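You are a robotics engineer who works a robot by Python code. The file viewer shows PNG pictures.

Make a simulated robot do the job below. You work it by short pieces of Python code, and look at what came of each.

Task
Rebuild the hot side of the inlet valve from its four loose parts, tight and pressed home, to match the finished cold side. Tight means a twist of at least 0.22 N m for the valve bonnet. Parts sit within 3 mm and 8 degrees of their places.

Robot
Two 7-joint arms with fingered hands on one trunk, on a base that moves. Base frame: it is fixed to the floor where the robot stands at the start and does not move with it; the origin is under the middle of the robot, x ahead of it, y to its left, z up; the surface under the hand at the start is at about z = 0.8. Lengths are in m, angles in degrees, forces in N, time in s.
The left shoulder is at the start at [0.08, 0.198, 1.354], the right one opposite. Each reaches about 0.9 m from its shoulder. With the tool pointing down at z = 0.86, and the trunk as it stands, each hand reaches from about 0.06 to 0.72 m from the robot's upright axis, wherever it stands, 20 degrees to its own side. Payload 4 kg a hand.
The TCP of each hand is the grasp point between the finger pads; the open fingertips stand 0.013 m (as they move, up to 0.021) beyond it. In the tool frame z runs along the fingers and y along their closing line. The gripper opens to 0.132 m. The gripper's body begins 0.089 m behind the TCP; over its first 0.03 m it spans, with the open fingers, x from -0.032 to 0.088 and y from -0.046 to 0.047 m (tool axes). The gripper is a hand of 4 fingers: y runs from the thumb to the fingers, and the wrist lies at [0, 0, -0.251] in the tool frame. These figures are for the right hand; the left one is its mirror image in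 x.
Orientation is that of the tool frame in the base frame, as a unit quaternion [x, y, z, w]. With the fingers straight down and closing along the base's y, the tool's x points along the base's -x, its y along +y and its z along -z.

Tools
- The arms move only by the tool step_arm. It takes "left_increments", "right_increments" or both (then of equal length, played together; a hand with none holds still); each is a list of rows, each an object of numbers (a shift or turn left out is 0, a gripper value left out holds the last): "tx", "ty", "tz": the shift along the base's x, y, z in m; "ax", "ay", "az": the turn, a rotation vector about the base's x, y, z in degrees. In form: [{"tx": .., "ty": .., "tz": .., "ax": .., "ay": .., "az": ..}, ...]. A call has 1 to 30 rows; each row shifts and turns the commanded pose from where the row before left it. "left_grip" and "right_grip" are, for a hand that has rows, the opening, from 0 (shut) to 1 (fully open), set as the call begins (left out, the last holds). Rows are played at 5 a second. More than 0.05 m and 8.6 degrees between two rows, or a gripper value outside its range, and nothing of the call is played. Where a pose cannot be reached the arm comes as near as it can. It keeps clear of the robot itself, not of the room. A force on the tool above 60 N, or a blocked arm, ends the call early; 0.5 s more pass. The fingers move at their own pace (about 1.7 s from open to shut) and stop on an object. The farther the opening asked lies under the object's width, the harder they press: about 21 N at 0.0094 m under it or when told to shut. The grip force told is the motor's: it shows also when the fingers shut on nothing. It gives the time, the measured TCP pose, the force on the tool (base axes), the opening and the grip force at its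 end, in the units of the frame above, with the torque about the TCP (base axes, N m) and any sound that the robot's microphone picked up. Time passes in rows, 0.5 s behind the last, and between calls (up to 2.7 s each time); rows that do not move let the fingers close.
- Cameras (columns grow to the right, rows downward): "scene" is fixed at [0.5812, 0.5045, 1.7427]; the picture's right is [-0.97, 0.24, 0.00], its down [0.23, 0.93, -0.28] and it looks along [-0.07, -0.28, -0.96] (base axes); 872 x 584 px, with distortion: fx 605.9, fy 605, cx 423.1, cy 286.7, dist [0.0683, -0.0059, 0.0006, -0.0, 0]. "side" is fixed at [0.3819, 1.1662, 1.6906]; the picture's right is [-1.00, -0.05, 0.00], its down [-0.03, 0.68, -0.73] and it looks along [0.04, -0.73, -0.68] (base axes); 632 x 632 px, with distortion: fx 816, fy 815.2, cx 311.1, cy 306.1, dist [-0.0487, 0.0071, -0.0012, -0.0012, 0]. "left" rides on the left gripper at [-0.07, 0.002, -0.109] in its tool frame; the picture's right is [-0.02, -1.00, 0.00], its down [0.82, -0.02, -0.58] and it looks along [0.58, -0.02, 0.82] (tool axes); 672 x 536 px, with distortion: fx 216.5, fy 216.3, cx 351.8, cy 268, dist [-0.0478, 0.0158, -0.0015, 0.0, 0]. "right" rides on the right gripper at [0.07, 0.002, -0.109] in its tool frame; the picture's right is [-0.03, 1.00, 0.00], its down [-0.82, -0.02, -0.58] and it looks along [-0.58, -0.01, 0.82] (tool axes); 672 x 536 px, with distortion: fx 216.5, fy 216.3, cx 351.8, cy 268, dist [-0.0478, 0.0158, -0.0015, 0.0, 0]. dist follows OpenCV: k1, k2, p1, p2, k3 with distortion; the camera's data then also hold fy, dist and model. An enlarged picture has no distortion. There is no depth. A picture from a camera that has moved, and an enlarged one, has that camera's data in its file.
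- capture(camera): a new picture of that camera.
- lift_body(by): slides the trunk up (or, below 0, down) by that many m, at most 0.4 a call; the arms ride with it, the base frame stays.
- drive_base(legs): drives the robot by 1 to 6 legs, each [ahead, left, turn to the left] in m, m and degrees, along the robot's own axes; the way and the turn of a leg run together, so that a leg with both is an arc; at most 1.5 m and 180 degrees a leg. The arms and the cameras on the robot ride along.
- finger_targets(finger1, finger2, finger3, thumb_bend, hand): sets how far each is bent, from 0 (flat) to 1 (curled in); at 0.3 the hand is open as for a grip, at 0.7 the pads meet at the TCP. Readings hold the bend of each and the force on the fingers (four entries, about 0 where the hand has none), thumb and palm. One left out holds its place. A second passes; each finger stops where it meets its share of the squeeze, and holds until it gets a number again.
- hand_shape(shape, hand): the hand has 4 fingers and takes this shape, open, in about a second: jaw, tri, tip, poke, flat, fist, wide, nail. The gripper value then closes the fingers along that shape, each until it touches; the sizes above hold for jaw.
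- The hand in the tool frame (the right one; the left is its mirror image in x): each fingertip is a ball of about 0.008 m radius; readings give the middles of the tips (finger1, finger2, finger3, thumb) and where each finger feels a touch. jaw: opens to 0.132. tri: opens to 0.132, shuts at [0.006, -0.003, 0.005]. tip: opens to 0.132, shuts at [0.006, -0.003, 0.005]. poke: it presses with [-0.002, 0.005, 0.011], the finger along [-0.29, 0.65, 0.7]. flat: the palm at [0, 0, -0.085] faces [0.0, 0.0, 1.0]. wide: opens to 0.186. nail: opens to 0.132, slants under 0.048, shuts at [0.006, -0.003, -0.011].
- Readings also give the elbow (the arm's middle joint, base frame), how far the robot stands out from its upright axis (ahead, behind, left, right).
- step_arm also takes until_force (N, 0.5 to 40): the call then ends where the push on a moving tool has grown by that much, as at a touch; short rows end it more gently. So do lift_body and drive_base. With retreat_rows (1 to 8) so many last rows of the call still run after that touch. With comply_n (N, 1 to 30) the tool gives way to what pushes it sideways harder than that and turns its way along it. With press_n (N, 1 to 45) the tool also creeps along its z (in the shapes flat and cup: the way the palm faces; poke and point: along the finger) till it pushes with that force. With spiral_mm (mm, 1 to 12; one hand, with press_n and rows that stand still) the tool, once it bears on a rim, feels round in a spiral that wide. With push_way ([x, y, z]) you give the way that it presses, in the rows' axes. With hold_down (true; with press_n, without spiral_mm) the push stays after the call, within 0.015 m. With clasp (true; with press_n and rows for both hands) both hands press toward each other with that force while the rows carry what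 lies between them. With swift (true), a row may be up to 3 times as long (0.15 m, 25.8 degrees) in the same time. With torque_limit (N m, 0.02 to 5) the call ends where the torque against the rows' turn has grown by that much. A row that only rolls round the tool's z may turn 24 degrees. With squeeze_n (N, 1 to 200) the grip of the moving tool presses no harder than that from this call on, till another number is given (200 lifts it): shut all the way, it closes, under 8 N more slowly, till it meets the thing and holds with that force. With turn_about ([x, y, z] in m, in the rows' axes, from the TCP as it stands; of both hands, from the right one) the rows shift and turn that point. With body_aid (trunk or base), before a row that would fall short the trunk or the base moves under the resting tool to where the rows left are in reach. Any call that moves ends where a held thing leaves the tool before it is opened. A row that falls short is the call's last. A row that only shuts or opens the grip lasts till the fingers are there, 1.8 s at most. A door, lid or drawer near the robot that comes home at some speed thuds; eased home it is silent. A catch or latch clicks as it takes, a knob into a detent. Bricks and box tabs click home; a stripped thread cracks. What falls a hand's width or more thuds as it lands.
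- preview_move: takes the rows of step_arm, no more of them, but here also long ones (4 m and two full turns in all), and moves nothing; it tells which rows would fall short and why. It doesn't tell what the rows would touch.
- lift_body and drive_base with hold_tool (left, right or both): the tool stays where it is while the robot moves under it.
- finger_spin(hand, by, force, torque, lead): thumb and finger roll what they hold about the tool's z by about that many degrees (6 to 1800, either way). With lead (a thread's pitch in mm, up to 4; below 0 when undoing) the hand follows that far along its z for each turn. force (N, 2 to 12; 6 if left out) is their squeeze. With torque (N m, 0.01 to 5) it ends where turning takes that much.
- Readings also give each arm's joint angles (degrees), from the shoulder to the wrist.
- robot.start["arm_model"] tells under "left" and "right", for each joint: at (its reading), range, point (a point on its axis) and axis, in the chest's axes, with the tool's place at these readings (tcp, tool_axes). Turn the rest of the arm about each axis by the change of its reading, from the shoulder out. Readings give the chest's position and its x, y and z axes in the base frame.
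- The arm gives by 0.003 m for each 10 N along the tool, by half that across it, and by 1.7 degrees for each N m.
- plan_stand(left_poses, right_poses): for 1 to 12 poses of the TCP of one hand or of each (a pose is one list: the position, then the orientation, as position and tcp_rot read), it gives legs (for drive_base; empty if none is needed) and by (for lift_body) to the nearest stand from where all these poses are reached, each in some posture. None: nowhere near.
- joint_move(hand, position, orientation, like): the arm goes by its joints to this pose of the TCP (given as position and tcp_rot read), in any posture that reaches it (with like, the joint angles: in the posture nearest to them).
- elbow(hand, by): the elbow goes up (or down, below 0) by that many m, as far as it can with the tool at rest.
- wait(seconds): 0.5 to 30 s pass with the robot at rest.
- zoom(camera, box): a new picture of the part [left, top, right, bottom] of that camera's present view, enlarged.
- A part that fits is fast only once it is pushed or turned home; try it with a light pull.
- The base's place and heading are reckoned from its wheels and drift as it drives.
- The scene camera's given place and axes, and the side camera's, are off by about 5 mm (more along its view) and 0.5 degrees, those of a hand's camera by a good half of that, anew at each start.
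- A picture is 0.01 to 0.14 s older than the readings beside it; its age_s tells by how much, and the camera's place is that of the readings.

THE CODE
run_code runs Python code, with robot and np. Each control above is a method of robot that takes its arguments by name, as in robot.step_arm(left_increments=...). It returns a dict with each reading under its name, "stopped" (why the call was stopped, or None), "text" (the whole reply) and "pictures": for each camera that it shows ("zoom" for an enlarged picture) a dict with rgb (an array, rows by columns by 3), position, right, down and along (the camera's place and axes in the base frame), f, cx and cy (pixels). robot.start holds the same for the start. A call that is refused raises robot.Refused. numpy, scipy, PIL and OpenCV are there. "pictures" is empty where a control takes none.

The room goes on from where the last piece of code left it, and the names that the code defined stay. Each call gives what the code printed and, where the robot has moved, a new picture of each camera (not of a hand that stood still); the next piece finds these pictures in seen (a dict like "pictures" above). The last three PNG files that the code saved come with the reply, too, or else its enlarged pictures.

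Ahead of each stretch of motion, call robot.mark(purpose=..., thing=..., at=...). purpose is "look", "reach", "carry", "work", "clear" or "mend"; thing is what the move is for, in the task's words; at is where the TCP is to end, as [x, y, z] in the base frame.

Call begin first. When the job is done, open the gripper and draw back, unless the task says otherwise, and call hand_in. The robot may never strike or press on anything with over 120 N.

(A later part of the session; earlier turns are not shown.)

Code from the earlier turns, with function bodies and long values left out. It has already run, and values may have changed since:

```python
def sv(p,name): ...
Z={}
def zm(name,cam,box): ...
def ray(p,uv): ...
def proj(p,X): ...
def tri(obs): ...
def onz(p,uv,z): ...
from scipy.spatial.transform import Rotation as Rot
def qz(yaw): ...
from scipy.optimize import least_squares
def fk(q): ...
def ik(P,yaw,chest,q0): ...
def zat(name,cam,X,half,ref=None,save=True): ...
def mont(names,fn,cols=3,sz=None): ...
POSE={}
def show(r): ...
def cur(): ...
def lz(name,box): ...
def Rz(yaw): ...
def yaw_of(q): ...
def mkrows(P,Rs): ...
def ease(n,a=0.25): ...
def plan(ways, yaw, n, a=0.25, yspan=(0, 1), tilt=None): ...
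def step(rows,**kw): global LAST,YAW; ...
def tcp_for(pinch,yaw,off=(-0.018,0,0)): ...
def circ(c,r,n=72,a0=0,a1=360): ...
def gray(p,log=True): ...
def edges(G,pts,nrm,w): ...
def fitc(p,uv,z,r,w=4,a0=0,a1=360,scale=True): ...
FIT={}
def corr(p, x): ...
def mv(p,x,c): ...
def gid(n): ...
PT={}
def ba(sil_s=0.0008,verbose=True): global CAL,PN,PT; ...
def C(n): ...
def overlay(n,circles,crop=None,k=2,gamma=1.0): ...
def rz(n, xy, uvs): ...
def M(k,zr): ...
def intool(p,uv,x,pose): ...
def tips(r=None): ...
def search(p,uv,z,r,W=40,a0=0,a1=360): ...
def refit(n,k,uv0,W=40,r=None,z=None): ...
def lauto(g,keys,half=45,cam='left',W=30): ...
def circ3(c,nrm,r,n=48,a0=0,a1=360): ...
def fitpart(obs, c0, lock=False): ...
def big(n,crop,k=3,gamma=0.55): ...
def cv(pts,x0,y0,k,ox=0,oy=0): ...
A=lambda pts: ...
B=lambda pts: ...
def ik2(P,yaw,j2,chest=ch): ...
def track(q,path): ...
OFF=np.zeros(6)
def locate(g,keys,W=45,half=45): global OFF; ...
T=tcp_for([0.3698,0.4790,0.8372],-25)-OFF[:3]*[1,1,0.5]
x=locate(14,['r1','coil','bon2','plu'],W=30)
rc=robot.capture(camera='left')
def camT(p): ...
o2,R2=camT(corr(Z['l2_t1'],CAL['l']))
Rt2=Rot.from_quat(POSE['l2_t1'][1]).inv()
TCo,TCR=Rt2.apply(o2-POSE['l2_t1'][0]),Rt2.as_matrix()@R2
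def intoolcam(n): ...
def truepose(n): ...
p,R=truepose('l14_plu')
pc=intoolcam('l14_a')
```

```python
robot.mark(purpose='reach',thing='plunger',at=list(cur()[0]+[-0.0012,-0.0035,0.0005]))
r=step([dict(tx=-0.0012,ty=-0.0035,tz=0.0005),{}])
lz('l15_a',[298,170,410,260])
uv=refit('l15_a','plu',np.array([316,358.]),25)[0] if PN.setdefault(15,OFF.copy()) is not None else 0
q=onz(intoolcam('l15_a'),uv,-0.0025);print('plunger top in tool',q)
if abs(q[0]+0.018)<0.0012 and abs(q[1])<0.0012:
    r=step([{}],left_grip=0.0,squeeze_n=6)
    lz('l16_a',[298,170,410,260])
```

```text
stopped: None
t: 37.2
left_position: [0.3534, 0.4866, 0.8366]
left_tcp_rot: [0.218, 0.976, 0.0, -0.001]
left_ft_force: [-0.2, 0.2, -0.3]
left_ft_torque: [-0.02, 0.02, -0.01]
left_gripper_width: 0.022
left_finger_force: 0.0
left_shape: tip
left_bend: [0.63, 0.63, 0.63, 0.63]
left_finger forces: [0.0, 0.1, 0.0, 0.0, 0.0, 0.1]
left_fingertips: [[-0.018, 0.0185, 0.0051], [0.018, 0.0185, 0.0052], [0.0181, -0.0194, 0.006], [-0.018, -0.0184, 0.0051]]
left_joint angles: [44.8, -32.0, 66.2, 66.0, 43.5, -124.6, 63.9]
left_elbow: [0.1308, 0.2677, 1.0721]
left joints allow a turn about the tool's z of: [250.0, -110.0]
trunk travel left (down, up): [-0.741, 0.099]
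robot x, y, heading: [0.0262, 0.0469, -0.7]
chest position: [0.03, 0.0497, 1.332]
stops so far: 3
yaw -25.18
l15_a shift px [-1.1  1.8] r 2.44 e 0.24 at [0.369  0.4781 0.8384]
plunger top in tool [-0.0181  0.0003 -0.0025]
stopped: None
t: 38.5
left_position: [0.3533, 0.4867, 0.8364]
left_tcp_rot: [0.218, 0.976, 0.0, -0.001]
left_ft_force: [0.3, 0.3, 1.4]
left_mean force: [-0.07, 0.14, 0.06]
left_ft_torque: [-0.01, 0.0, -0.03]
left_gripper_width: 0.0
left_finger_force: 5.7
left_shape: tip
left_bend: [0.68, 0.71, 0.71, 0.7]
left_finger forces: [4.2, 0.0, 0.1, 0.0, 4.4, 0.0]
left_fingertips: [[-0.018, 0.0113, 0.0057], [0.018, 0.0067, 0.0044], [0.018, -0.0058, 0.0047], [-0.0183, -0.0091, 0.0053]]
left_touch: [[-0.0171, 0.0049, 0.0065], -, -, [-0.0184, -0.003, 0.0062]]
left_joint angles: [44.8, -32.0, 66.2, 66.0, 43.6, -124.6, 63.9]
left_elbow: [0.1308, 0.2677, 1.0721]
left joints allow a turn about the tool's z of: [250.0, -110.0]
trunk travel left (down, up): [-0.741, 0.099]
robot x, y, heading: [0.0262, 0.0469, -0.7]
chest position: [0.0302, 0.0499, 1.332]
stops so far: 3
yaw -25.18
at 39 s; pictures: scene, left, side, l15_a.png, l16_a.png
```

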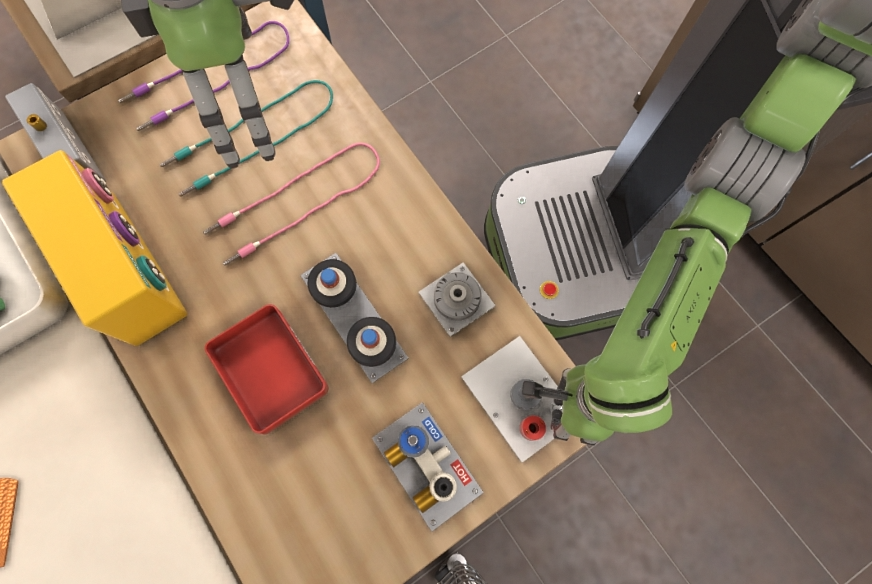

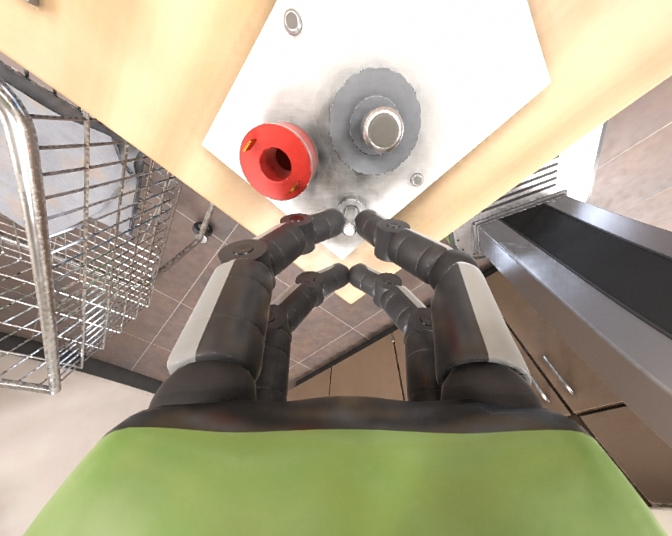

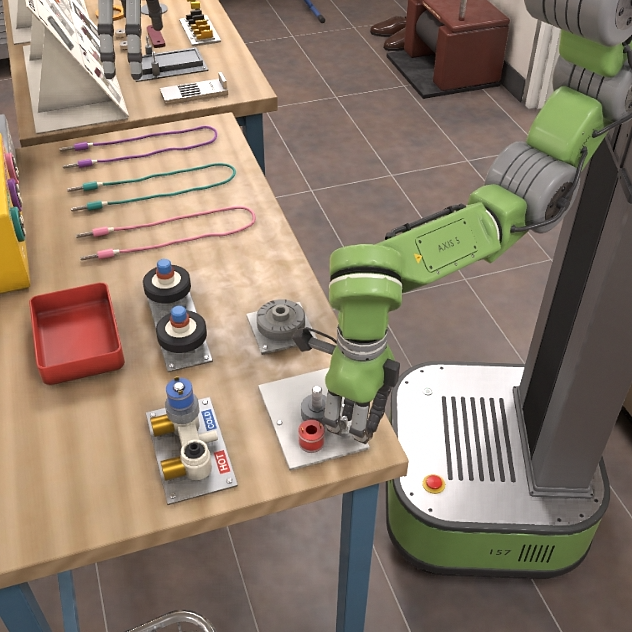

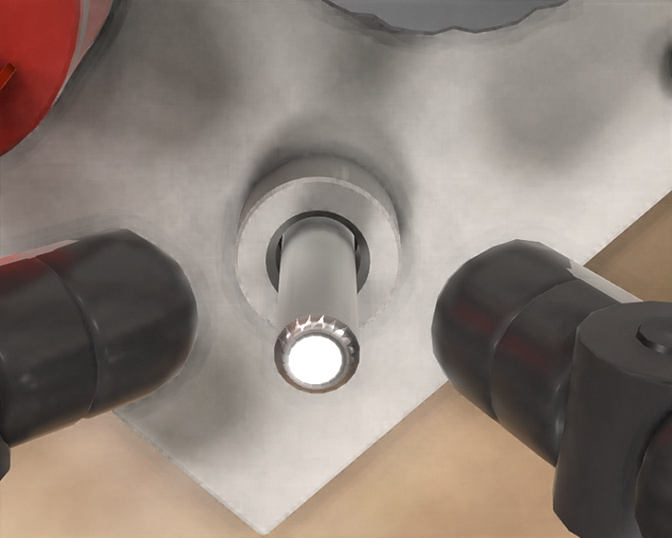

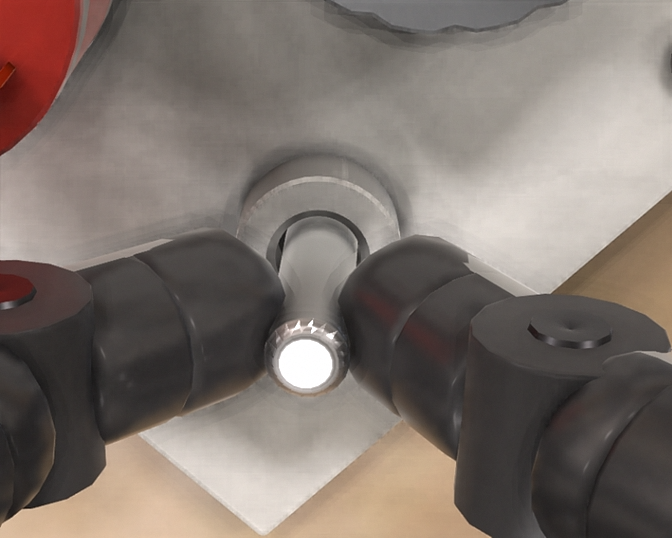

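```python
RO=np.array([0.0009,0.0002,-0.0002])   # true place minus reading
for nm,cam,crop in(('s10_a','scene',None),('d10_b','side',None)):
    uv,_=refit(nm,'dia',proj(C(nm),PT['hole']+[0,0,0.0114])[0],20,z=PT['hole'][2]+0.0114);FIT.setdefault('_',{})[nm]=uv
cup=tri([(C(n),uv) for n,uv in FIT.pop('_').items()]);print(cup);PT['cup']=cup[0]
p0=cur()[0]
T=tcp_for([PT['cup'][0],PT['cup'][1],0.890],-85,(-0.018,0.0005,0))-RO
rows=plan([p0+[0,0,0.03],p0+[0.025,0.035,0.062],T+[-0.03,0,0.02],T],-85,18,a=0.3,yspan=(0.12,0.9))
print(max(abs(x['az']) for x in rows),T,robot.preview_move(left_increments=rows)['text'])
robot.mark(purpose='carry',thing='plunger',at=list(T))
r=step(rows+[{}])
lz('l17_a',[298,165,410,255]);print(tips())
zat('d17_a','side',[0.5604,0.5468,0.868],40,seen['side'])
```

```text
s10_a shift px [1.5 0.4] r 4.22 e 0.28 at [0.5602 0.5469 0.8507]
d10_b shift px [ 1.9 -1.6] r 4.37 e 0.24 at [0.5602 0.5465 0.8507]
(array([0.5601, 0.5468, 0.8511]), [np.float64(0.1), np.float64(0.1)])
5.626702063903052 [0.5572 0.5645 0.8902] every row is in reach
left fingertips at the last pose, as now bent (base frame): [[0.568, 0.547, 0.883], [0.561, 0.583, 0.884], [0.548, 0.582, 0.884], [0.548, 0.546, 0.883]]
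stopped: None
t: 42.5
left_position: [0.5562, 0.5657, 0.8907]
left_tcp_rot: [0.674, 0.739, -0.002, -0.001]
left_ft_force: [0.5, 0.8, 0.0]
left_ft_torque: [-0.01, -0.04, -0.03]
left_gripper_width: 0.0
left_finger_force: 6.1
left_shape: tip
left_bend: [0.68, 0.71, 0.71, 0.7]
left_finger forces: [6.2, 0.0, 0.0, 0.0, 6.2, 0.0]
left_fingertips: [[-0.018, 0.0113, 0.0057], [0.0182, 0.0061, 0.0045], [0.018, -0.0058, 0.0047], [-0.0183, -0.0091, 0.0053]]
left_touch: [[-0.0175, 0.0037, 0.0058], -, -, [-0.017, -0.0031, 0.0066]]
left_joint angles: [35.6, 26.4, 36.9, 34.6, 41.5, -121.1, 11.2]
left_elbow: [0.3063, 0.3831, 1.1385]
left joints allow a turn about the tool's z of: [190.0, -170.0]
trunk travel left (down, up): [-0.741, 0.099]
robot x, y, heading: [0.0262, 0.0469, -0.7]
chest position: [0.0322, 0.0507, 1.3318]
stops so far: 3
yaw -84.73
[[0.5691 0.5488 0.885 ]
 [0.5606 0.5844 0.8862]
 [0.5488 0.5831 0.886 ]
 [0.5488 0.5466 0.8855]]
at 43 s; pictures: scene, left, side, l17_a.png, d17_a.png
```

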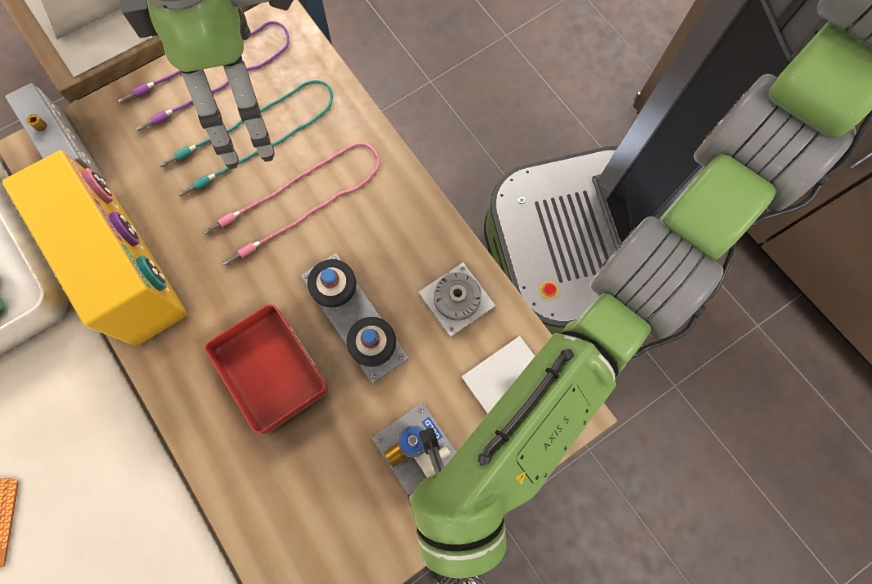

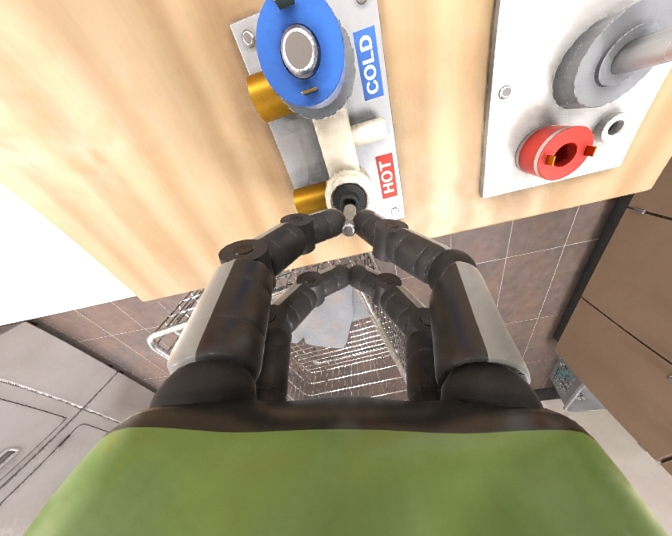

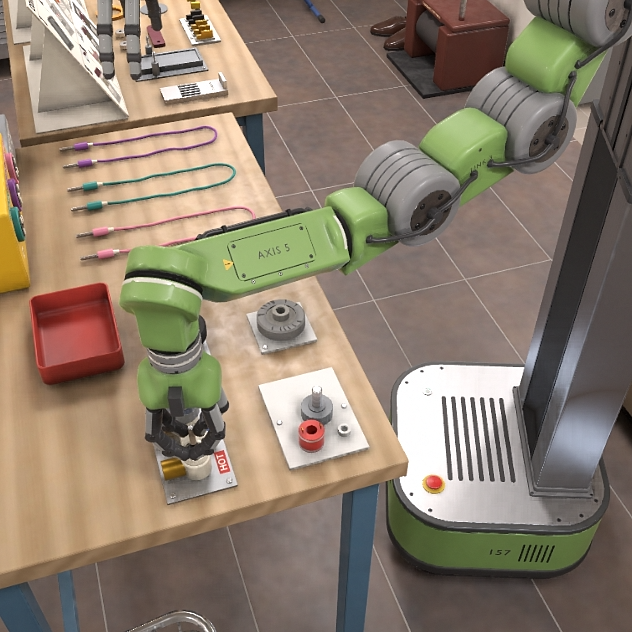

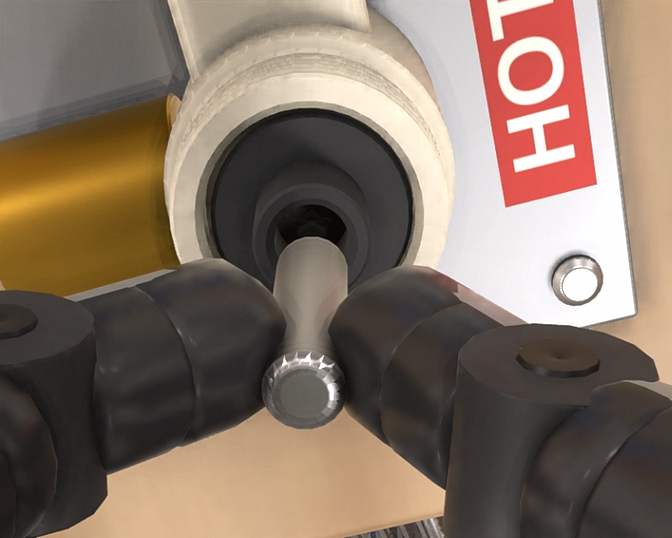

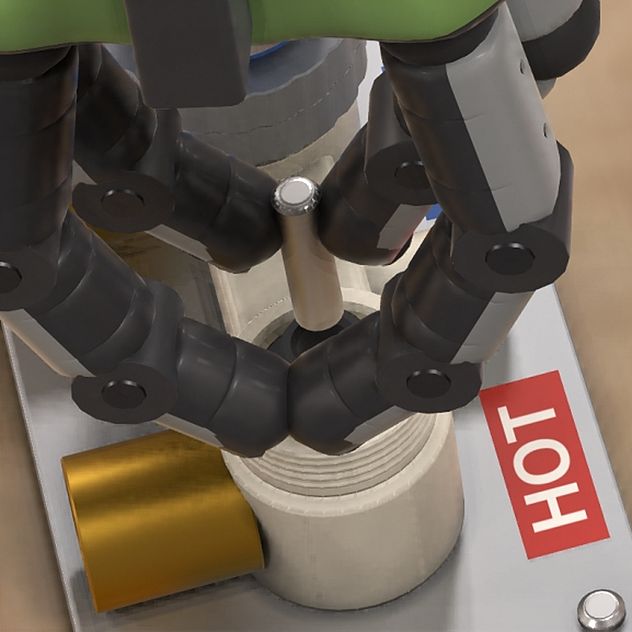

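```python
OFF=np.zeros(6)
x=locate(17,['v3','cold','r2','coil'],W=45)
tl=refit('l17_a','plu',np.array([302,393.]),8,z=0.892)[0];td=refit('d17_a','plu',np.array([296,190.]),6,z=0.892)[0]
top,e=tri([(C('l17_a'),tl),(C('d17_a'),td)]);print('top',top,e)
print('cup seen',refit('l17_a','dia',proj(C('l17_a'),PT['cup'])[0],6,z=PT['cup'][2])[0],proj(C('l17_a'),PT['cup']))
mont([big('l17_a',(232,170,392,330),5,0.8),big('d17_a',(240,220,400,380),5,0.8)],'m2.png',2)
```

```text
l17_v3 shift px [-1.2 10.3] r 2.64 e 0.23 at [0.516  0.5659 0.8067]
l17_cold shift px [ 4.8 41.8] r 5.3 e 0.62 at [0.5868 0.4792 0.8885]
l17_r2 shift px [-9.6 19.1] r 2.58 e 0.46 at [0.459  0.4699 0.809 ]
l17_coil shift px [-10.3  15.6] r 7.47 e 0.23 at [0.4133 0.5009 0.8337]
l17_v3 shift px [ 0.3 -0.1] r 2.64 e 0.24 at [0.5161 0.5643 0.8067]
l17_cold shift px [-1.4 12.6] r 5.09 e 0.84 at [0.5871 0.478  0.8885]
l17_r2 shift px [-0.9 -0.1] r 2.58 e 0.41 at [0.4589 0.4682 0.809 ]
l17_coil shift px [0.5 0.3] r 7.48 e 0.23 at [0.4132 0.4992 0.8337]
hand is really at reading + [ 0.36 -2.19  0.42] mm, turn [ 0.07 -0.01 -0.2 ] res px [ 0.3  1.  -0.1 -0.3  0.3  0.4 -0.4 -0.6]
l17_a shift px [-0.6  0.8] r 2.49 e 0.7 at [0.5612 0.5467 0.892 ]
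d17_a shift px [-0.8 -0.6] r 2.62 e 0.48 at [0.5605 0.5473 0.892 ]
top [0.5609 0.5469 0.8914] [np.float64(0.3), np.float64(0.3)]
l17_a shift px [-1.7 -2.1] r 4.37 e 0.47 at [0.5604 0.5466 0.8511]
cup seen [310.8737 241.299 ] [[312.5646 243.3514]]
at 43 s; pictures: m1.png, m2.png
```

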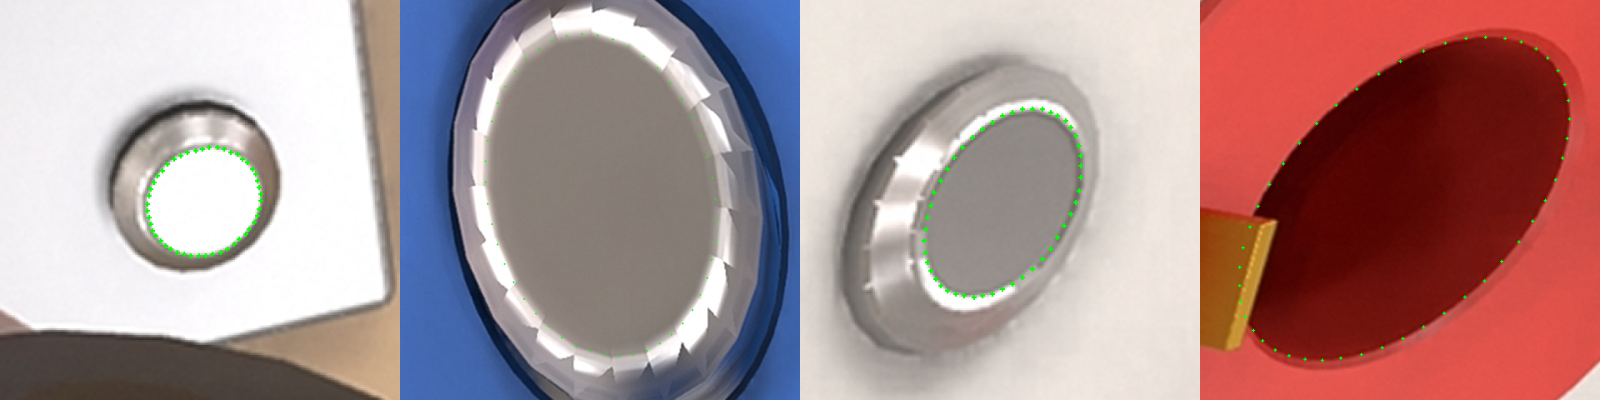

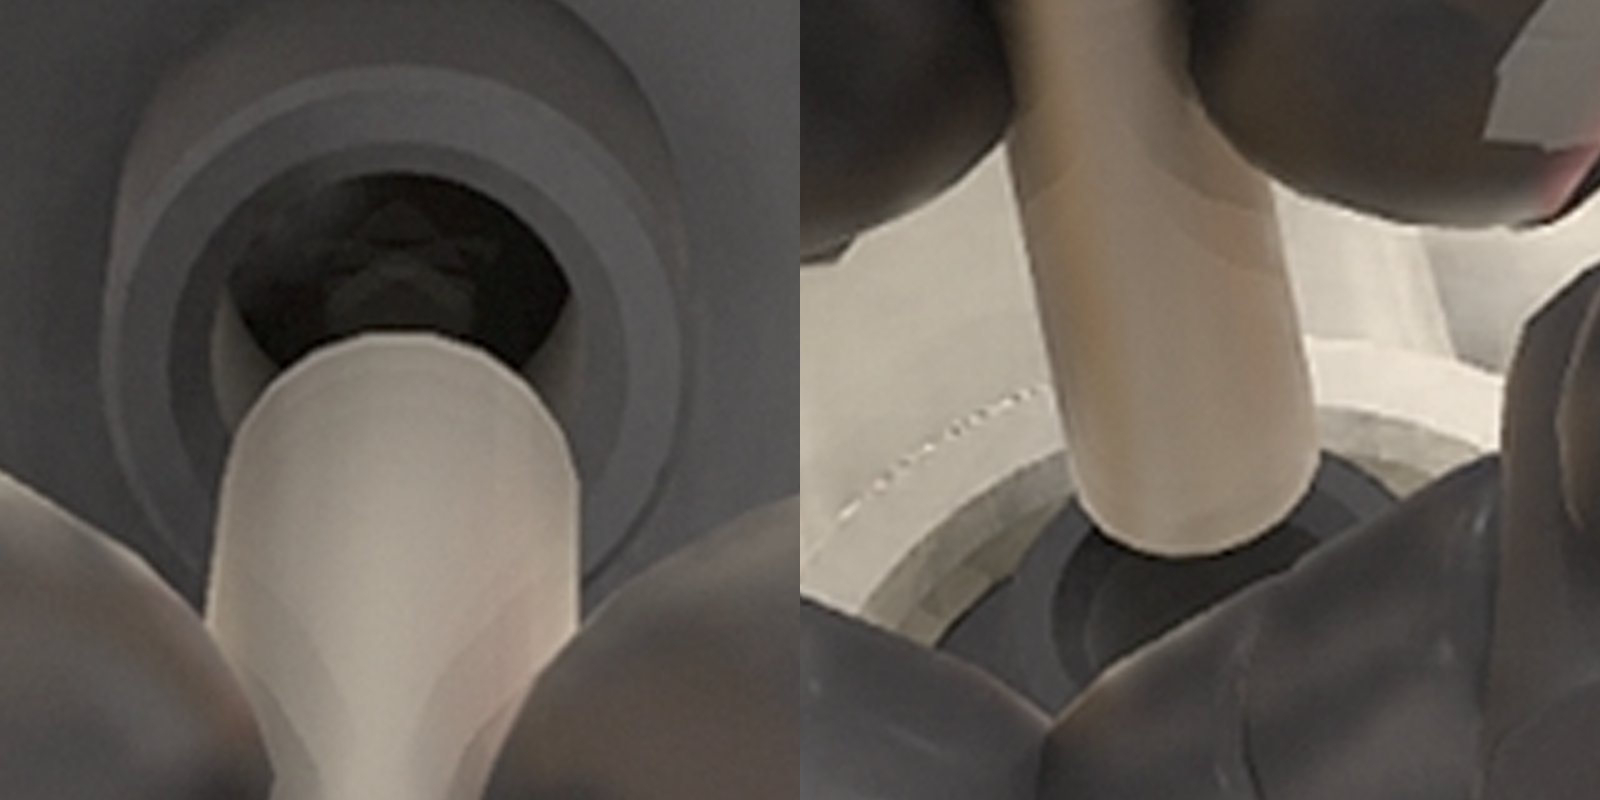

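```python
A=lambda pts:cv(pts,232,170,5);B=lambda pts:cv(pts,240,220,5,800)
ob=[('l17_a',A([(400,331),(345,337),(290,367),(245,415),(225,470),(465,342),(525,380),(562,430),(580,495)])),('d17_a',B([(1185,556),(1130,545),(1085,505),(1250,541),(1300,503),(1319,455)]))]
def f(c): return [(np.linalg.norm(onz(C(n),uv,c[2])[:2]-c[:2])-c[3])*1000 for n,uvs in ob for uv in uvs]
s=least_squares(f,[0.56,0.547,0.861,0.0039],x_scale=0.001);print(s.x,s.fun.round(2))
print('offset needed mm',(np.array([0.5602,0.5467])-s.x[:2])*1000,'lean deg',np.degrees((top[:2]-s.x[:2])/(top[2]-s.x[2])))
```

```text
[0.5601 0.5468 0.86   0.004 ] [-0.05  0.04  0.04  0.11  0.11 -0.06 -0.08 -0.08 -0.04 -0.01 -0.08 -0.19  0.05  0.13  0.09]
offset needed mm [ 0.0539 -0.1096] lean deg [1.3813 0.2406]
at 43 s; pictures: none, as the robot has not moved
```

```python
robot.mark(purpose='carry',thing='plunger',at=list(cur()[0]-[0,0,0.018]))
r=step([dict(tz=-0.003)]*2+[dict(tz=-0.002)]*5+[dict(tz=-0.0012)]*4,until_force=2.5)
lz('l18_a',[298,165,410,255]);print(tips())
zat('d18_a','side',[0.5604,0.5468,0.862],40,seen['side'])
```

```text
stopped: stopped in row 11 (left hand): the force on the tool changed by as much as was asked; the commanded pose now lies on the row's line, as far along as the tool got
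t: 45.3
left_position: [0.5553, 0.564, 0.873]
left_tcp_rot: [0.674, 0.739, -0.001, 0.001]
left_ft_force: [0.0, -1.3, 1.6]
left_ft_torque: [-0.04, -0.01, -0.01]
left_gripper_width: 0.0
left_finger_force: 5.9
left_shape: tip
left_bend: [0.68, 0.71, 0.71, 0.7]
left_finger forces: [7.0, 0.0, 0.0, 0.0, 6.7, 0.0]
left_fingertips: [[-0.018, 0.0113, 0.0057], [0.0182, 0.0061, 0.0045], [0.018, -0.0058, 0.0047], [-0.0179, -0.008, 0.0056]]
left_touch: [[-0.0172, 0.005, 0.0058], -, -, [-0.0176, -0.0035, 0.0063]]
left_joint angles: [35.7, 27.0, 34.1, 34.4, 39.5, -117.5, 9.1]
left_elbow: [0.3059, 0.386, 1.1323]
left joints allow a turn about the tool's z of: [180.0, -170.0]
trunk travel left (down, up): [-0.741, 0.099]
robot x, y, heading: [0.0263, 0.0469, -0.7]
chest position: [0.032, 0.0504, 1.3319]
stops so far: 3
stopped in row 11 (left hand): the force on the tool changed by as much as was asked; the commanded pose now lies on the row's line, as far along as the tool got
yaw -84.73
[[0.5682 0.5471 0.8673]
 [0.5597 0.5827 0.8684]
 [0.5479 0.5814 0.8682]
 [0.549  0.5454 0.8675]]
at 45 s; pictures: scene, left, side, l18_a.png, d18_a.png
```

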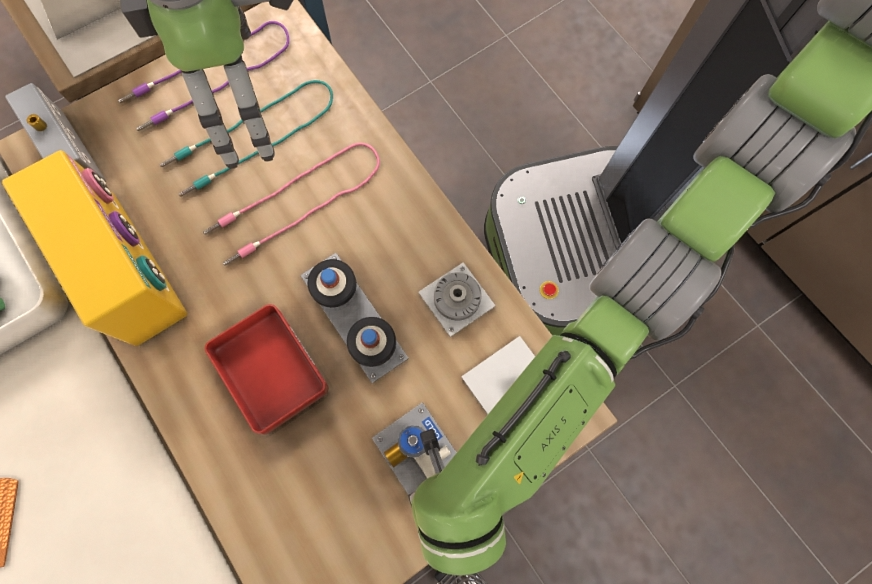

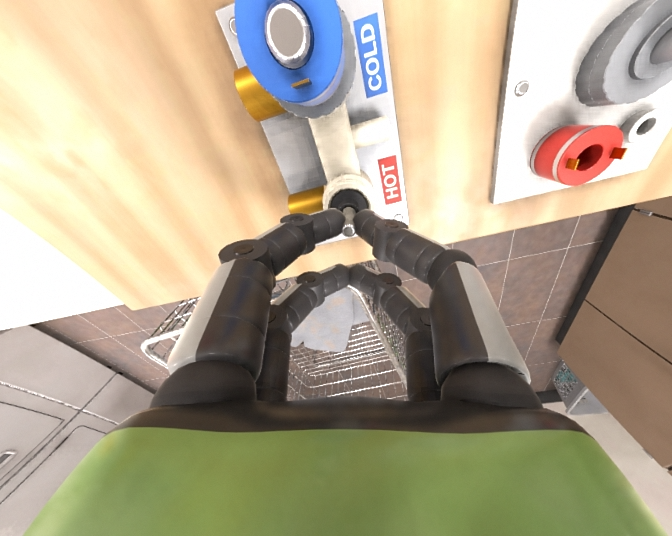

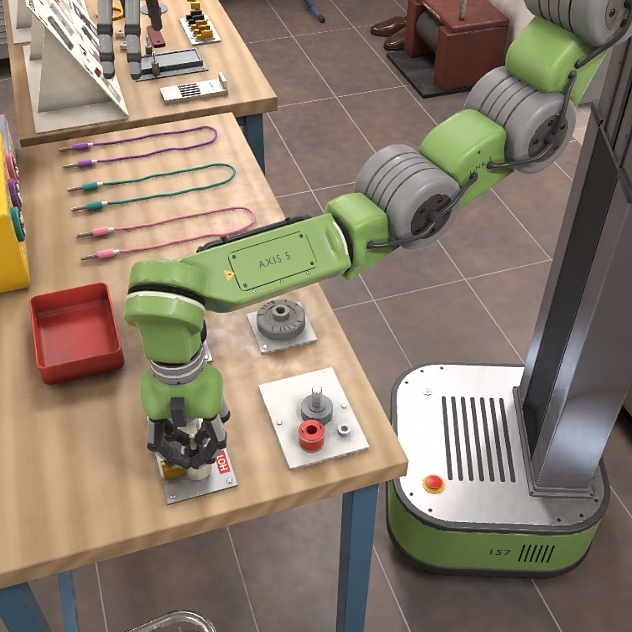

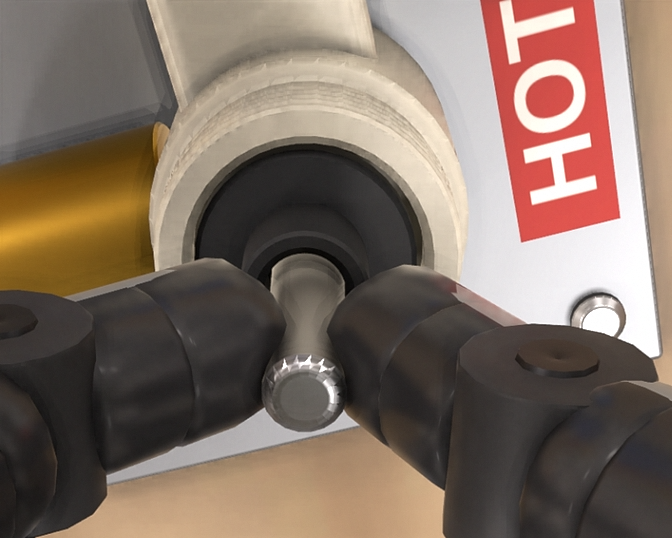

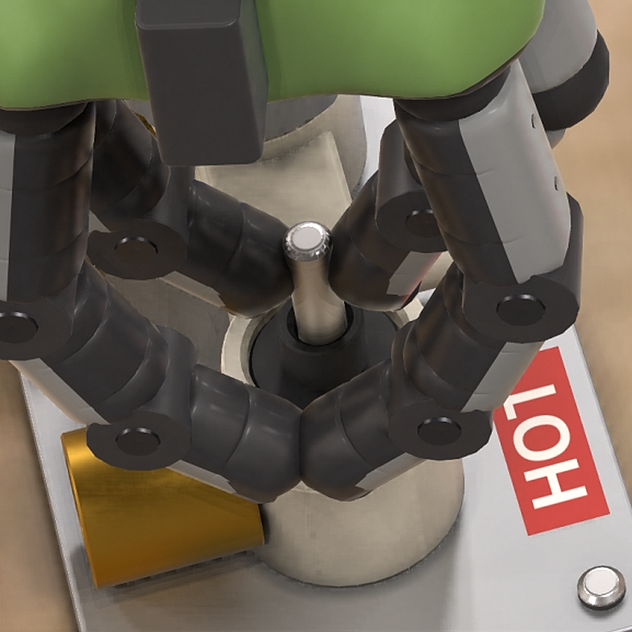

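```python
robot.mark(purpose='clear',thing='plunger',at=list(cur()[0]))
LAST=robot.hand_shape(shape='jaw',hand='left');show(LAST)
lz('l19_a',[298,165,410,255])
zat('d19_a','side',[0.5604,0.5468,0.862],40)
zat('d19_b','side',PT['bon2']-[0,0,0.02],45,save=False)
print(refit('d19_b','bon2',proj(C('d19_b'),PT['bon2'])[0],10)[0],PT['bon2'])
T=np.array([0.4084,0.4495,0.8258])-RO
qn=np.array(LAST['left_joint angles']);ch=np.array(LAST['chest position']);p0=cur()[0]
print(track(qn,[(p0+(T+[0,0,0.065]-p0)*u,-90,ch) for u in np.linspace(0,1,10)]))
```

```text
stopped: None
t: 46.2
left_position: [0.5567, 0.5653, 0.8725]
left_tcp_rot: [0.674, 0.739, -0.001, 0.0]
left_ft_force: [0.8, 0.6, 0.2]
left_ft_torque: [0.01, 0.02, 0.0]
left_gripper_width: 0.1253
left_finger_force: 0.1
left_shape: jaw
left_bend: [0.32, 0.32, 0.31, 0.32]
left_finger forces: [0.0, 0.0, 0.0, 0.0, 0.0, 0.0]
left_fingertips: [[-0.0178, 0.0694, 0.0068], [0.0179, 0.0701, 0.0076], [0.0181, -0.0714, 0.0073], [-0.0183, -0.0708, 0.0075]]
left_joint angles: [35.7, 27.0, 34.1, 34.5, 39.4, -117.4, 9.1]
left_elbow: [0.3059, 0.386, 1.1323]
trunk travel left (down, up): [-0.741, 0.099]
robot x, y, heading: [0.0262, 0.0469, -0.7]
chest position: [0.0321, 0.0507, 1.3318]
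stops so far: 3
d19_b shift px [0.6 1.6] r 4.96 e 0.23 at [0.4082 0.4499 0.8596]
[314.558  215.2734] [0.4084 0.4495 0.8596]
[  34.  -27.   68.   68.   53. -139.   19.]
at 46 s; pictures: scene, left, side, l19_a.png, d19_a.png
```

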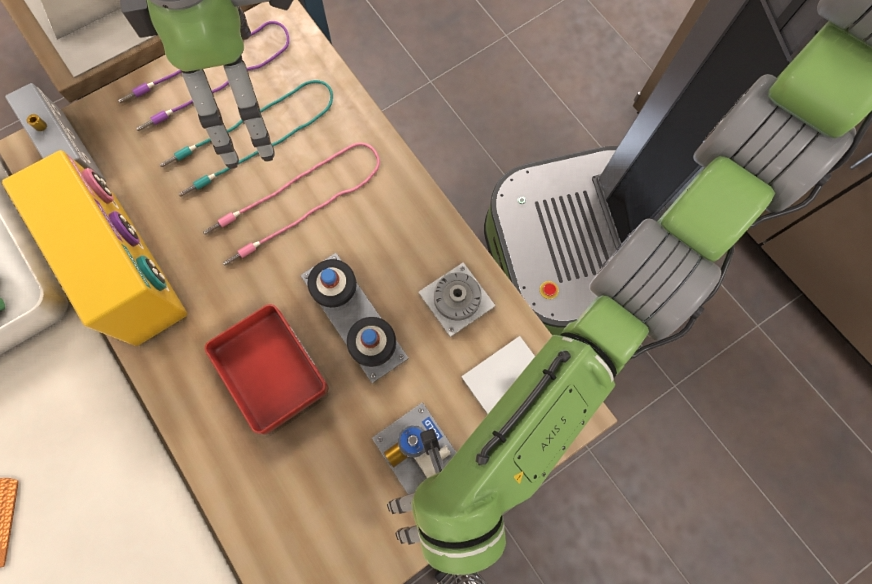

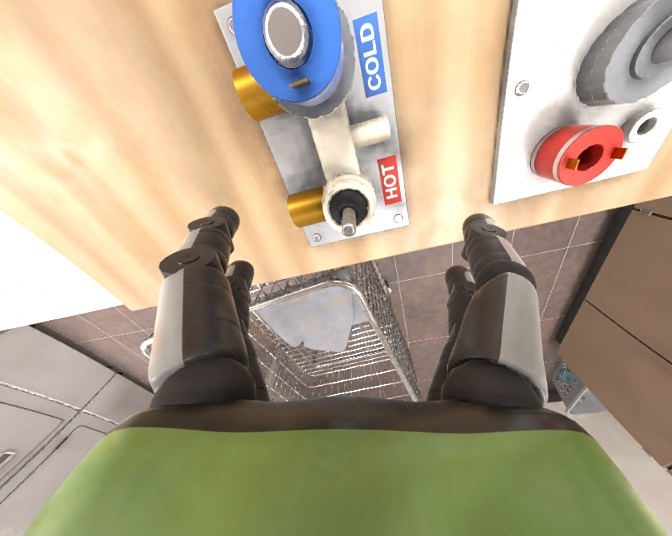

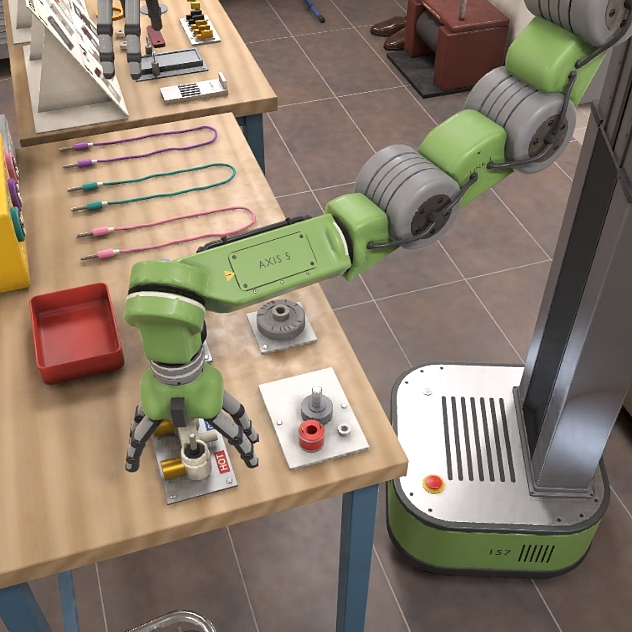

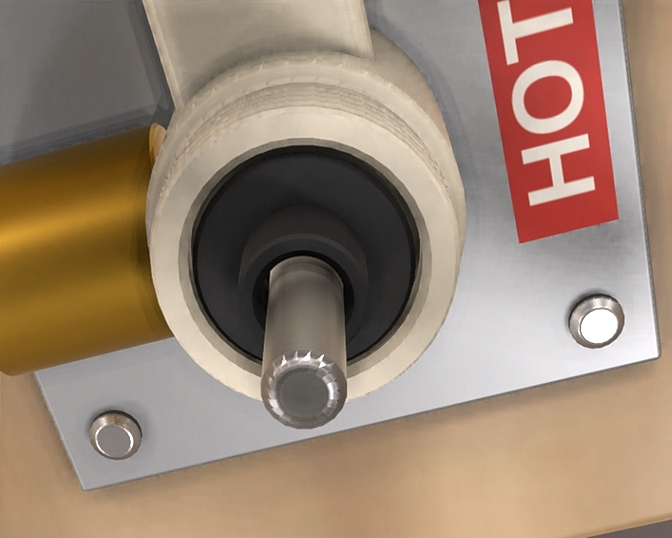

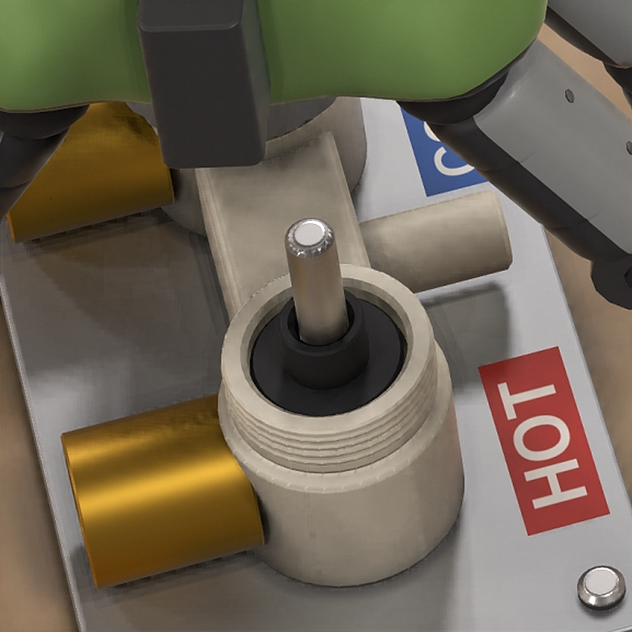

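```python
p0=cur()[0]
rows=plan([p0+[0,0,0.045],T+[0.015,0.01,0.075],T+[0,0,0.05],T+[0,0,0.004]],-94,17,a=0.25,yspan=(0.1,0.7))
robot.mark(purpose='reach',thing='valve bonnet',at=list(T))
r=step(rows+[{}],left_grip=0.36)
lz('l20_a',[280,190,430,310]);print(tips())
zat('d20_a','side',PT['bon2']-[0,0,0.025],45,seen['side'])
OFF=np.zeros(6);x=locate(20,['r1','r2','bon2'],W=45)
p,R=truepose('l20_r1');print('true',p,p-cur()[0],'bonnet top in tool',R.inv().apply(PT['bon2']-p))
```

```text
stopped: None
t: 50.2
left_position: [0.4056, 0.4482, 0.83]
left_tcp_rot: [0.73, 0.684, -0.001, 0.002]
left_ft_force: [0.0, -0.3, -0.7]
left_ft_torque: [-0.01, 0.0, -0.01]
left_gripper_width: 0.0471
left_finger_force: 0.0
left_shape: jaw
left_bend: [0.56, 0.56, 0.56, 0.56]
left_finger forces: [0.0, 0.0, 0.0, 0.1, 0.0, 0.0]
left_fingertips: [[-0.0178, 0.031, 0.0052], [0.0176, 0.0309, 0.0053], [0.0174, -0.0318, 0.0054], [-0.0179, -0.0326, 0.005]]
left_joint angles: [34.6, -25.5, 59.9, 66.2, 44.3, -125.4, 5.9]
left_elbow: [0.1513, 0.2735, 1.0629]
left joints allow a turn about the tool's z of: [190.0, -170.0]
trunk travel left (down, up): [-0.741, 0.099]
robot x, y, heading: [0.0262, 0.0469, -0.7]
chest position: [0.0318, 0.0495, 1.3314]
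stops so far: 3
yaw -93.73
[[0.4354 0.4284 0.8249]
 [0.4376 0.4637 0.8247]
 [0.375  0.4676 0.8245]
 [0.3719 0.4324 0.825 ]]
l20_r1 shift px [36.  -6.9] r 2.79 e 1.11 at [0.3671 0.4339 0.8089]
l20_r2 shift px [-17.4  28.5] r 2.52 e 1.02 at [0.462  0.4724 0.809 ]
l20_bon2 shift px [3.2 9. ] r 5.04 e 0.68 at [0.4081 0.4505 0.8596]
l20_r1 shift px [ 7.9 -3.5] r 2.64 e 1.08 at [0.3701 0.4341 0.8089]
l20_r2 shift px [12.9 -8.4] r 2.59 e 1.0 at [0.457 0.467 0.809]
l20_bon2 shift px [-2.1  4.1] r 5.04 e 1.11 at [0.4085 0.4499 0.8596]
hand is really at reading + [ 0.59  4.45 -6.54] mm, turn [ 0.15 -0.19  1.16] res px [ -0.5   0.3 -19.    3.    0.9  -1.8]
true [0.407  0.4538 0.8234] [ 0.0014  0.0056 -0.0066] bonnet top in tool [-0.0042  0.0016 -0.0362]
at 50 s; pictures: scene, left, side, l20_a.png, d20_a.png, m1.png
```

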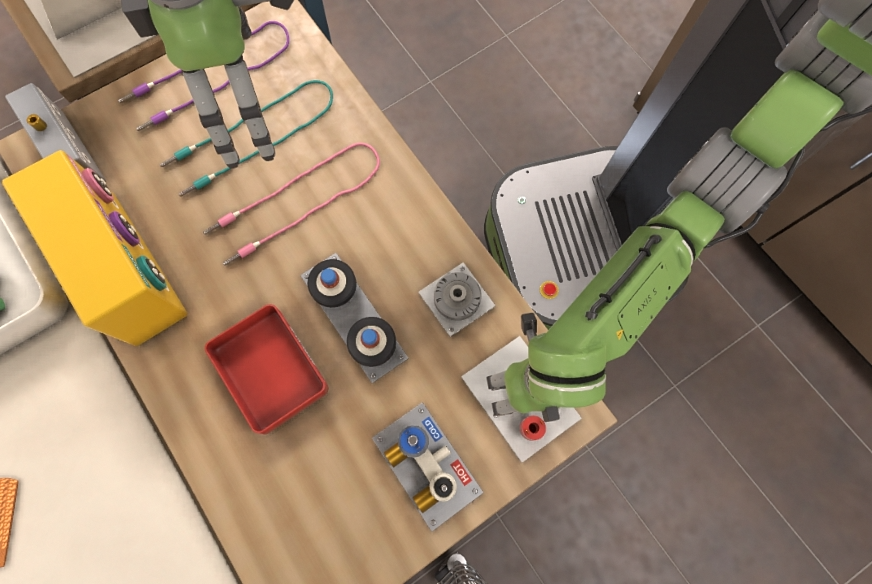

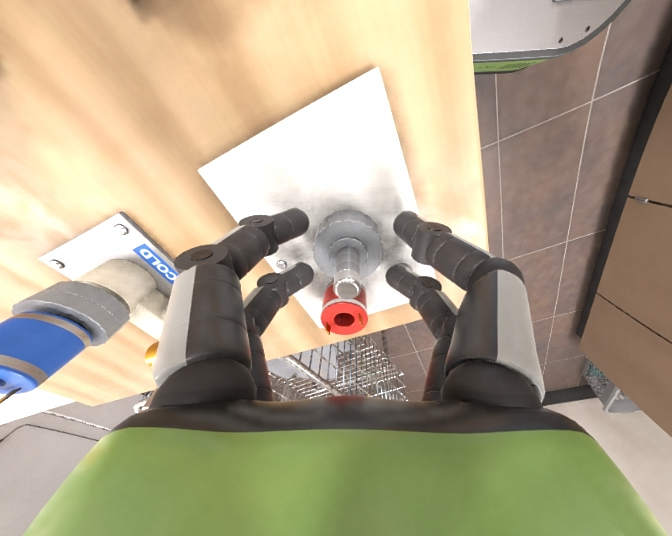

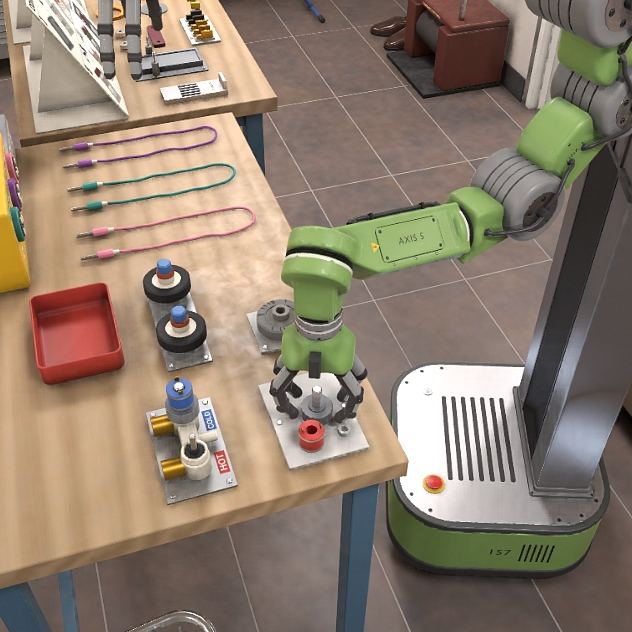

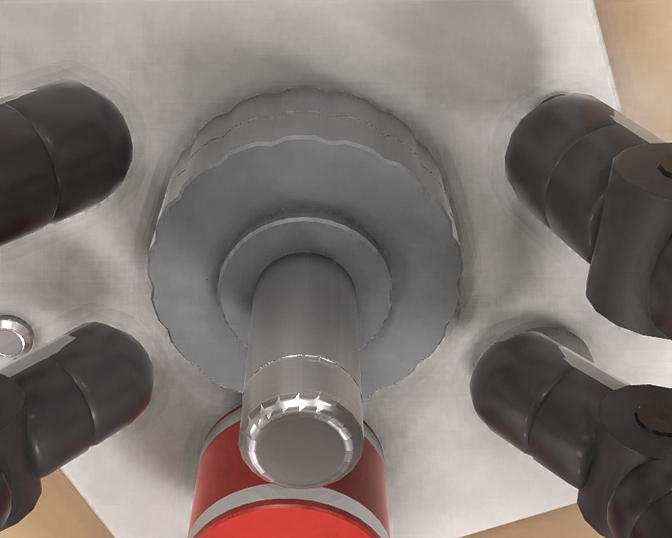

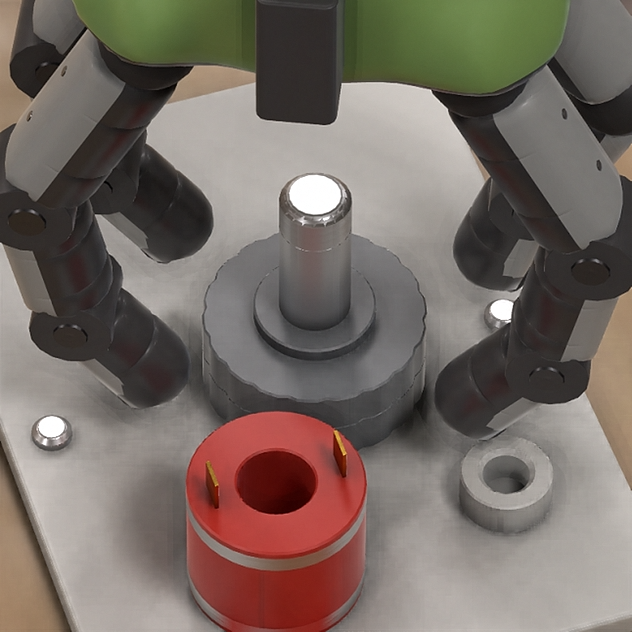

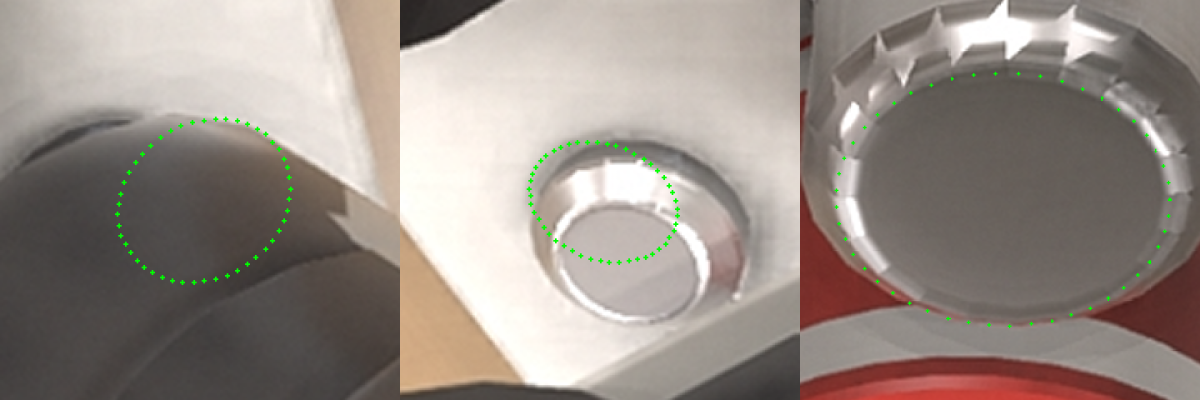

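```python
OFF=np.zeros(6);PN[20]=np.zeros(6)
uv,_=refit('l20_bon2','bon2',proj(C('l20_bon2'),PT['bon2'])[0],30)
print('tube top in tool',onz(intoolcam('l20_bon2'),uv,-0.0298))
pc=intoolcam('l20_a')
def fc(pc,uvs,z):
    s=least_squares(lambda c:[(np.linalg.norm(onz(pc,uv,z)[:2]-c[:2])-c[2])*1000 for uv in uvs],[0,0,0.01],x_scale=.001);return s.x.round(4),s.fun.round(1)
print('collar',fc(pc,[(306,217),(219,290),(391,292),(245,238),(366,238),(240,340),(368,342)],0.0038))
pose=(cur()[0]+RO,cur()[1])
for nm,uv in(('PIP',(25,215)),('PIP',(590,272)),('DIP',(68,337)),('DIP',(545,382))): print(nm,intool(C('d20_a'),uv,0.028,pose))
```

```text
l20_bon2 shift px [3.2 9. ] r 5.04 e 0.68 at [0.4081 0.4505 0.8596]
tube top in tool [ 0.0011  0.0015 -0.0298]
collar (array([0.0022, 0.0014, 0.012 ]), array([ 0. , -0.1, -0.1, -0.1,  0.1,  0.1, -0. ]))
PIP [ 0.028   0.0533 -0.0479]
PIP [ 0.028  -0.0524 -0.0458]
DIP [ 0.028   0.046  -0.0131]
DIP [ 0.028  -0.0452 -0.0124]
at 50 s; pictures: none, as the robot has not moved
```

```python
robot.mark(purpose='reach',thing='valve bonnet',at=list(cur()[0]+[0.0016,0.0014,-0.004]))
r=step([dict(tx=0.0016,ty=0.0014),dict(tz=-0.002),dict(tz=-0.002)],left_grip=0.30)
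r=step([{}],left_grip=0.0,squeeze_n=8)
lz('l21_a',[280,190,430,310]);print(tips())
zat('d21_a','side',PT['bon2']-[0,0,0.025],45,seen['side'])
```

```text
stopped: None
t: 51.0
left_position: [0.4068, 0.4489, 0.8262]
left_tcp_rot: [0.731, 0.683, -0.002, 0.0]
left_ft_force: [-0.1, -0.4, -0.2]
left_ft_torque: [0.01, 0.02, -0.05]
left_gripper_width: 0.038
left_finger_force: 0.0
left_shape: jaw
left_bend: [0.59, 0.59, 0.59, 0.59]
left_finger forces: [0.0, 0.1, 0.0, 0.0, 0.0, 0.0]
left_fingertips: [[-0.0173, 0.0258, 0.0055], [0.0181, 0.0259, 0.0046], [0.0179, -0.027, 0.0047], [-0.0179, -0.0276, 0.0056]]
left_joint angles: [34.7, -24.8, 59.1, 65.8, 43.8, -124.6, 5.3]
left_elbow: [0.1528, 0.2741, 1.0598]
left joints allow a turn about the tool's z of: [190.0, -170.0]
trunk travel left (down, up): [-0.741, 0.099]
robot x, y, heading: [0.0262, 0.0469, -0.7]
chest position: [0.0317, 0.0495, 1.3313]
stops so far: 3
yaw -93.89
stopped: None
t: 52.1
left_position: [0.4069, 0.4488, 0.8263]
left_tcp_rot: [0.731, 0.683, -0.001, 0.002]
left_ft_force: [-0.2, 0.6, 0.2]
left_mean force: [-0.2, 0.16, 0.18]
left_ft_torque: [-0.03, 0.01, -0.02]
left_gripper_width: 0.0264
left_finger_force: 7.4
left_shape: jaw
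left_bend: [0.62, 0.62, 0.63, 0.63]
left_finger forces: [2.1, 2.7, 1.6, 0.0, 2.9, 0.0]
left_fingertips: [[-0.0178, 0.0221, 0.0051], [0.0174, 0.0226, 0.0046], [0.0178, -0.0201, 0.0061], [-0.0174, -0.0184, 0.0055]]
left_touch: [[-0.0143, 0.0176, 0.0055], [0.014, 0.0186, 0.0052], [0.0141, -0.0152, 0.0052], [-0.0136, -0.0153, 0.0049]]
left_joint angles: [34.7, -24.8, 59.1, 65.8, 43.8, -124.6, 5.3]
left_elbow: [0.1528, 0.2741, 1.0598]
left joints allow a turn about the tool's z of: [190.0, -170.0]
trunk travel left (down, up): [-0.741, 0.099]
robot x, y, heading: [0.0262, 0.0469, -0.7]
chest position: [0.0317, 0.0495, 1.3313]
stops so far: 3
yaw -93.89
[[0.4277 0.4295 0.8213]
 [0.4306 0.4646 0.8217]
 [0.3881 0.4679 0.8201]
 [0.3874 0.4327 0.8208]]
at 52 s; pictures: scene, left, side, l21_a.png, d21_a.png
```

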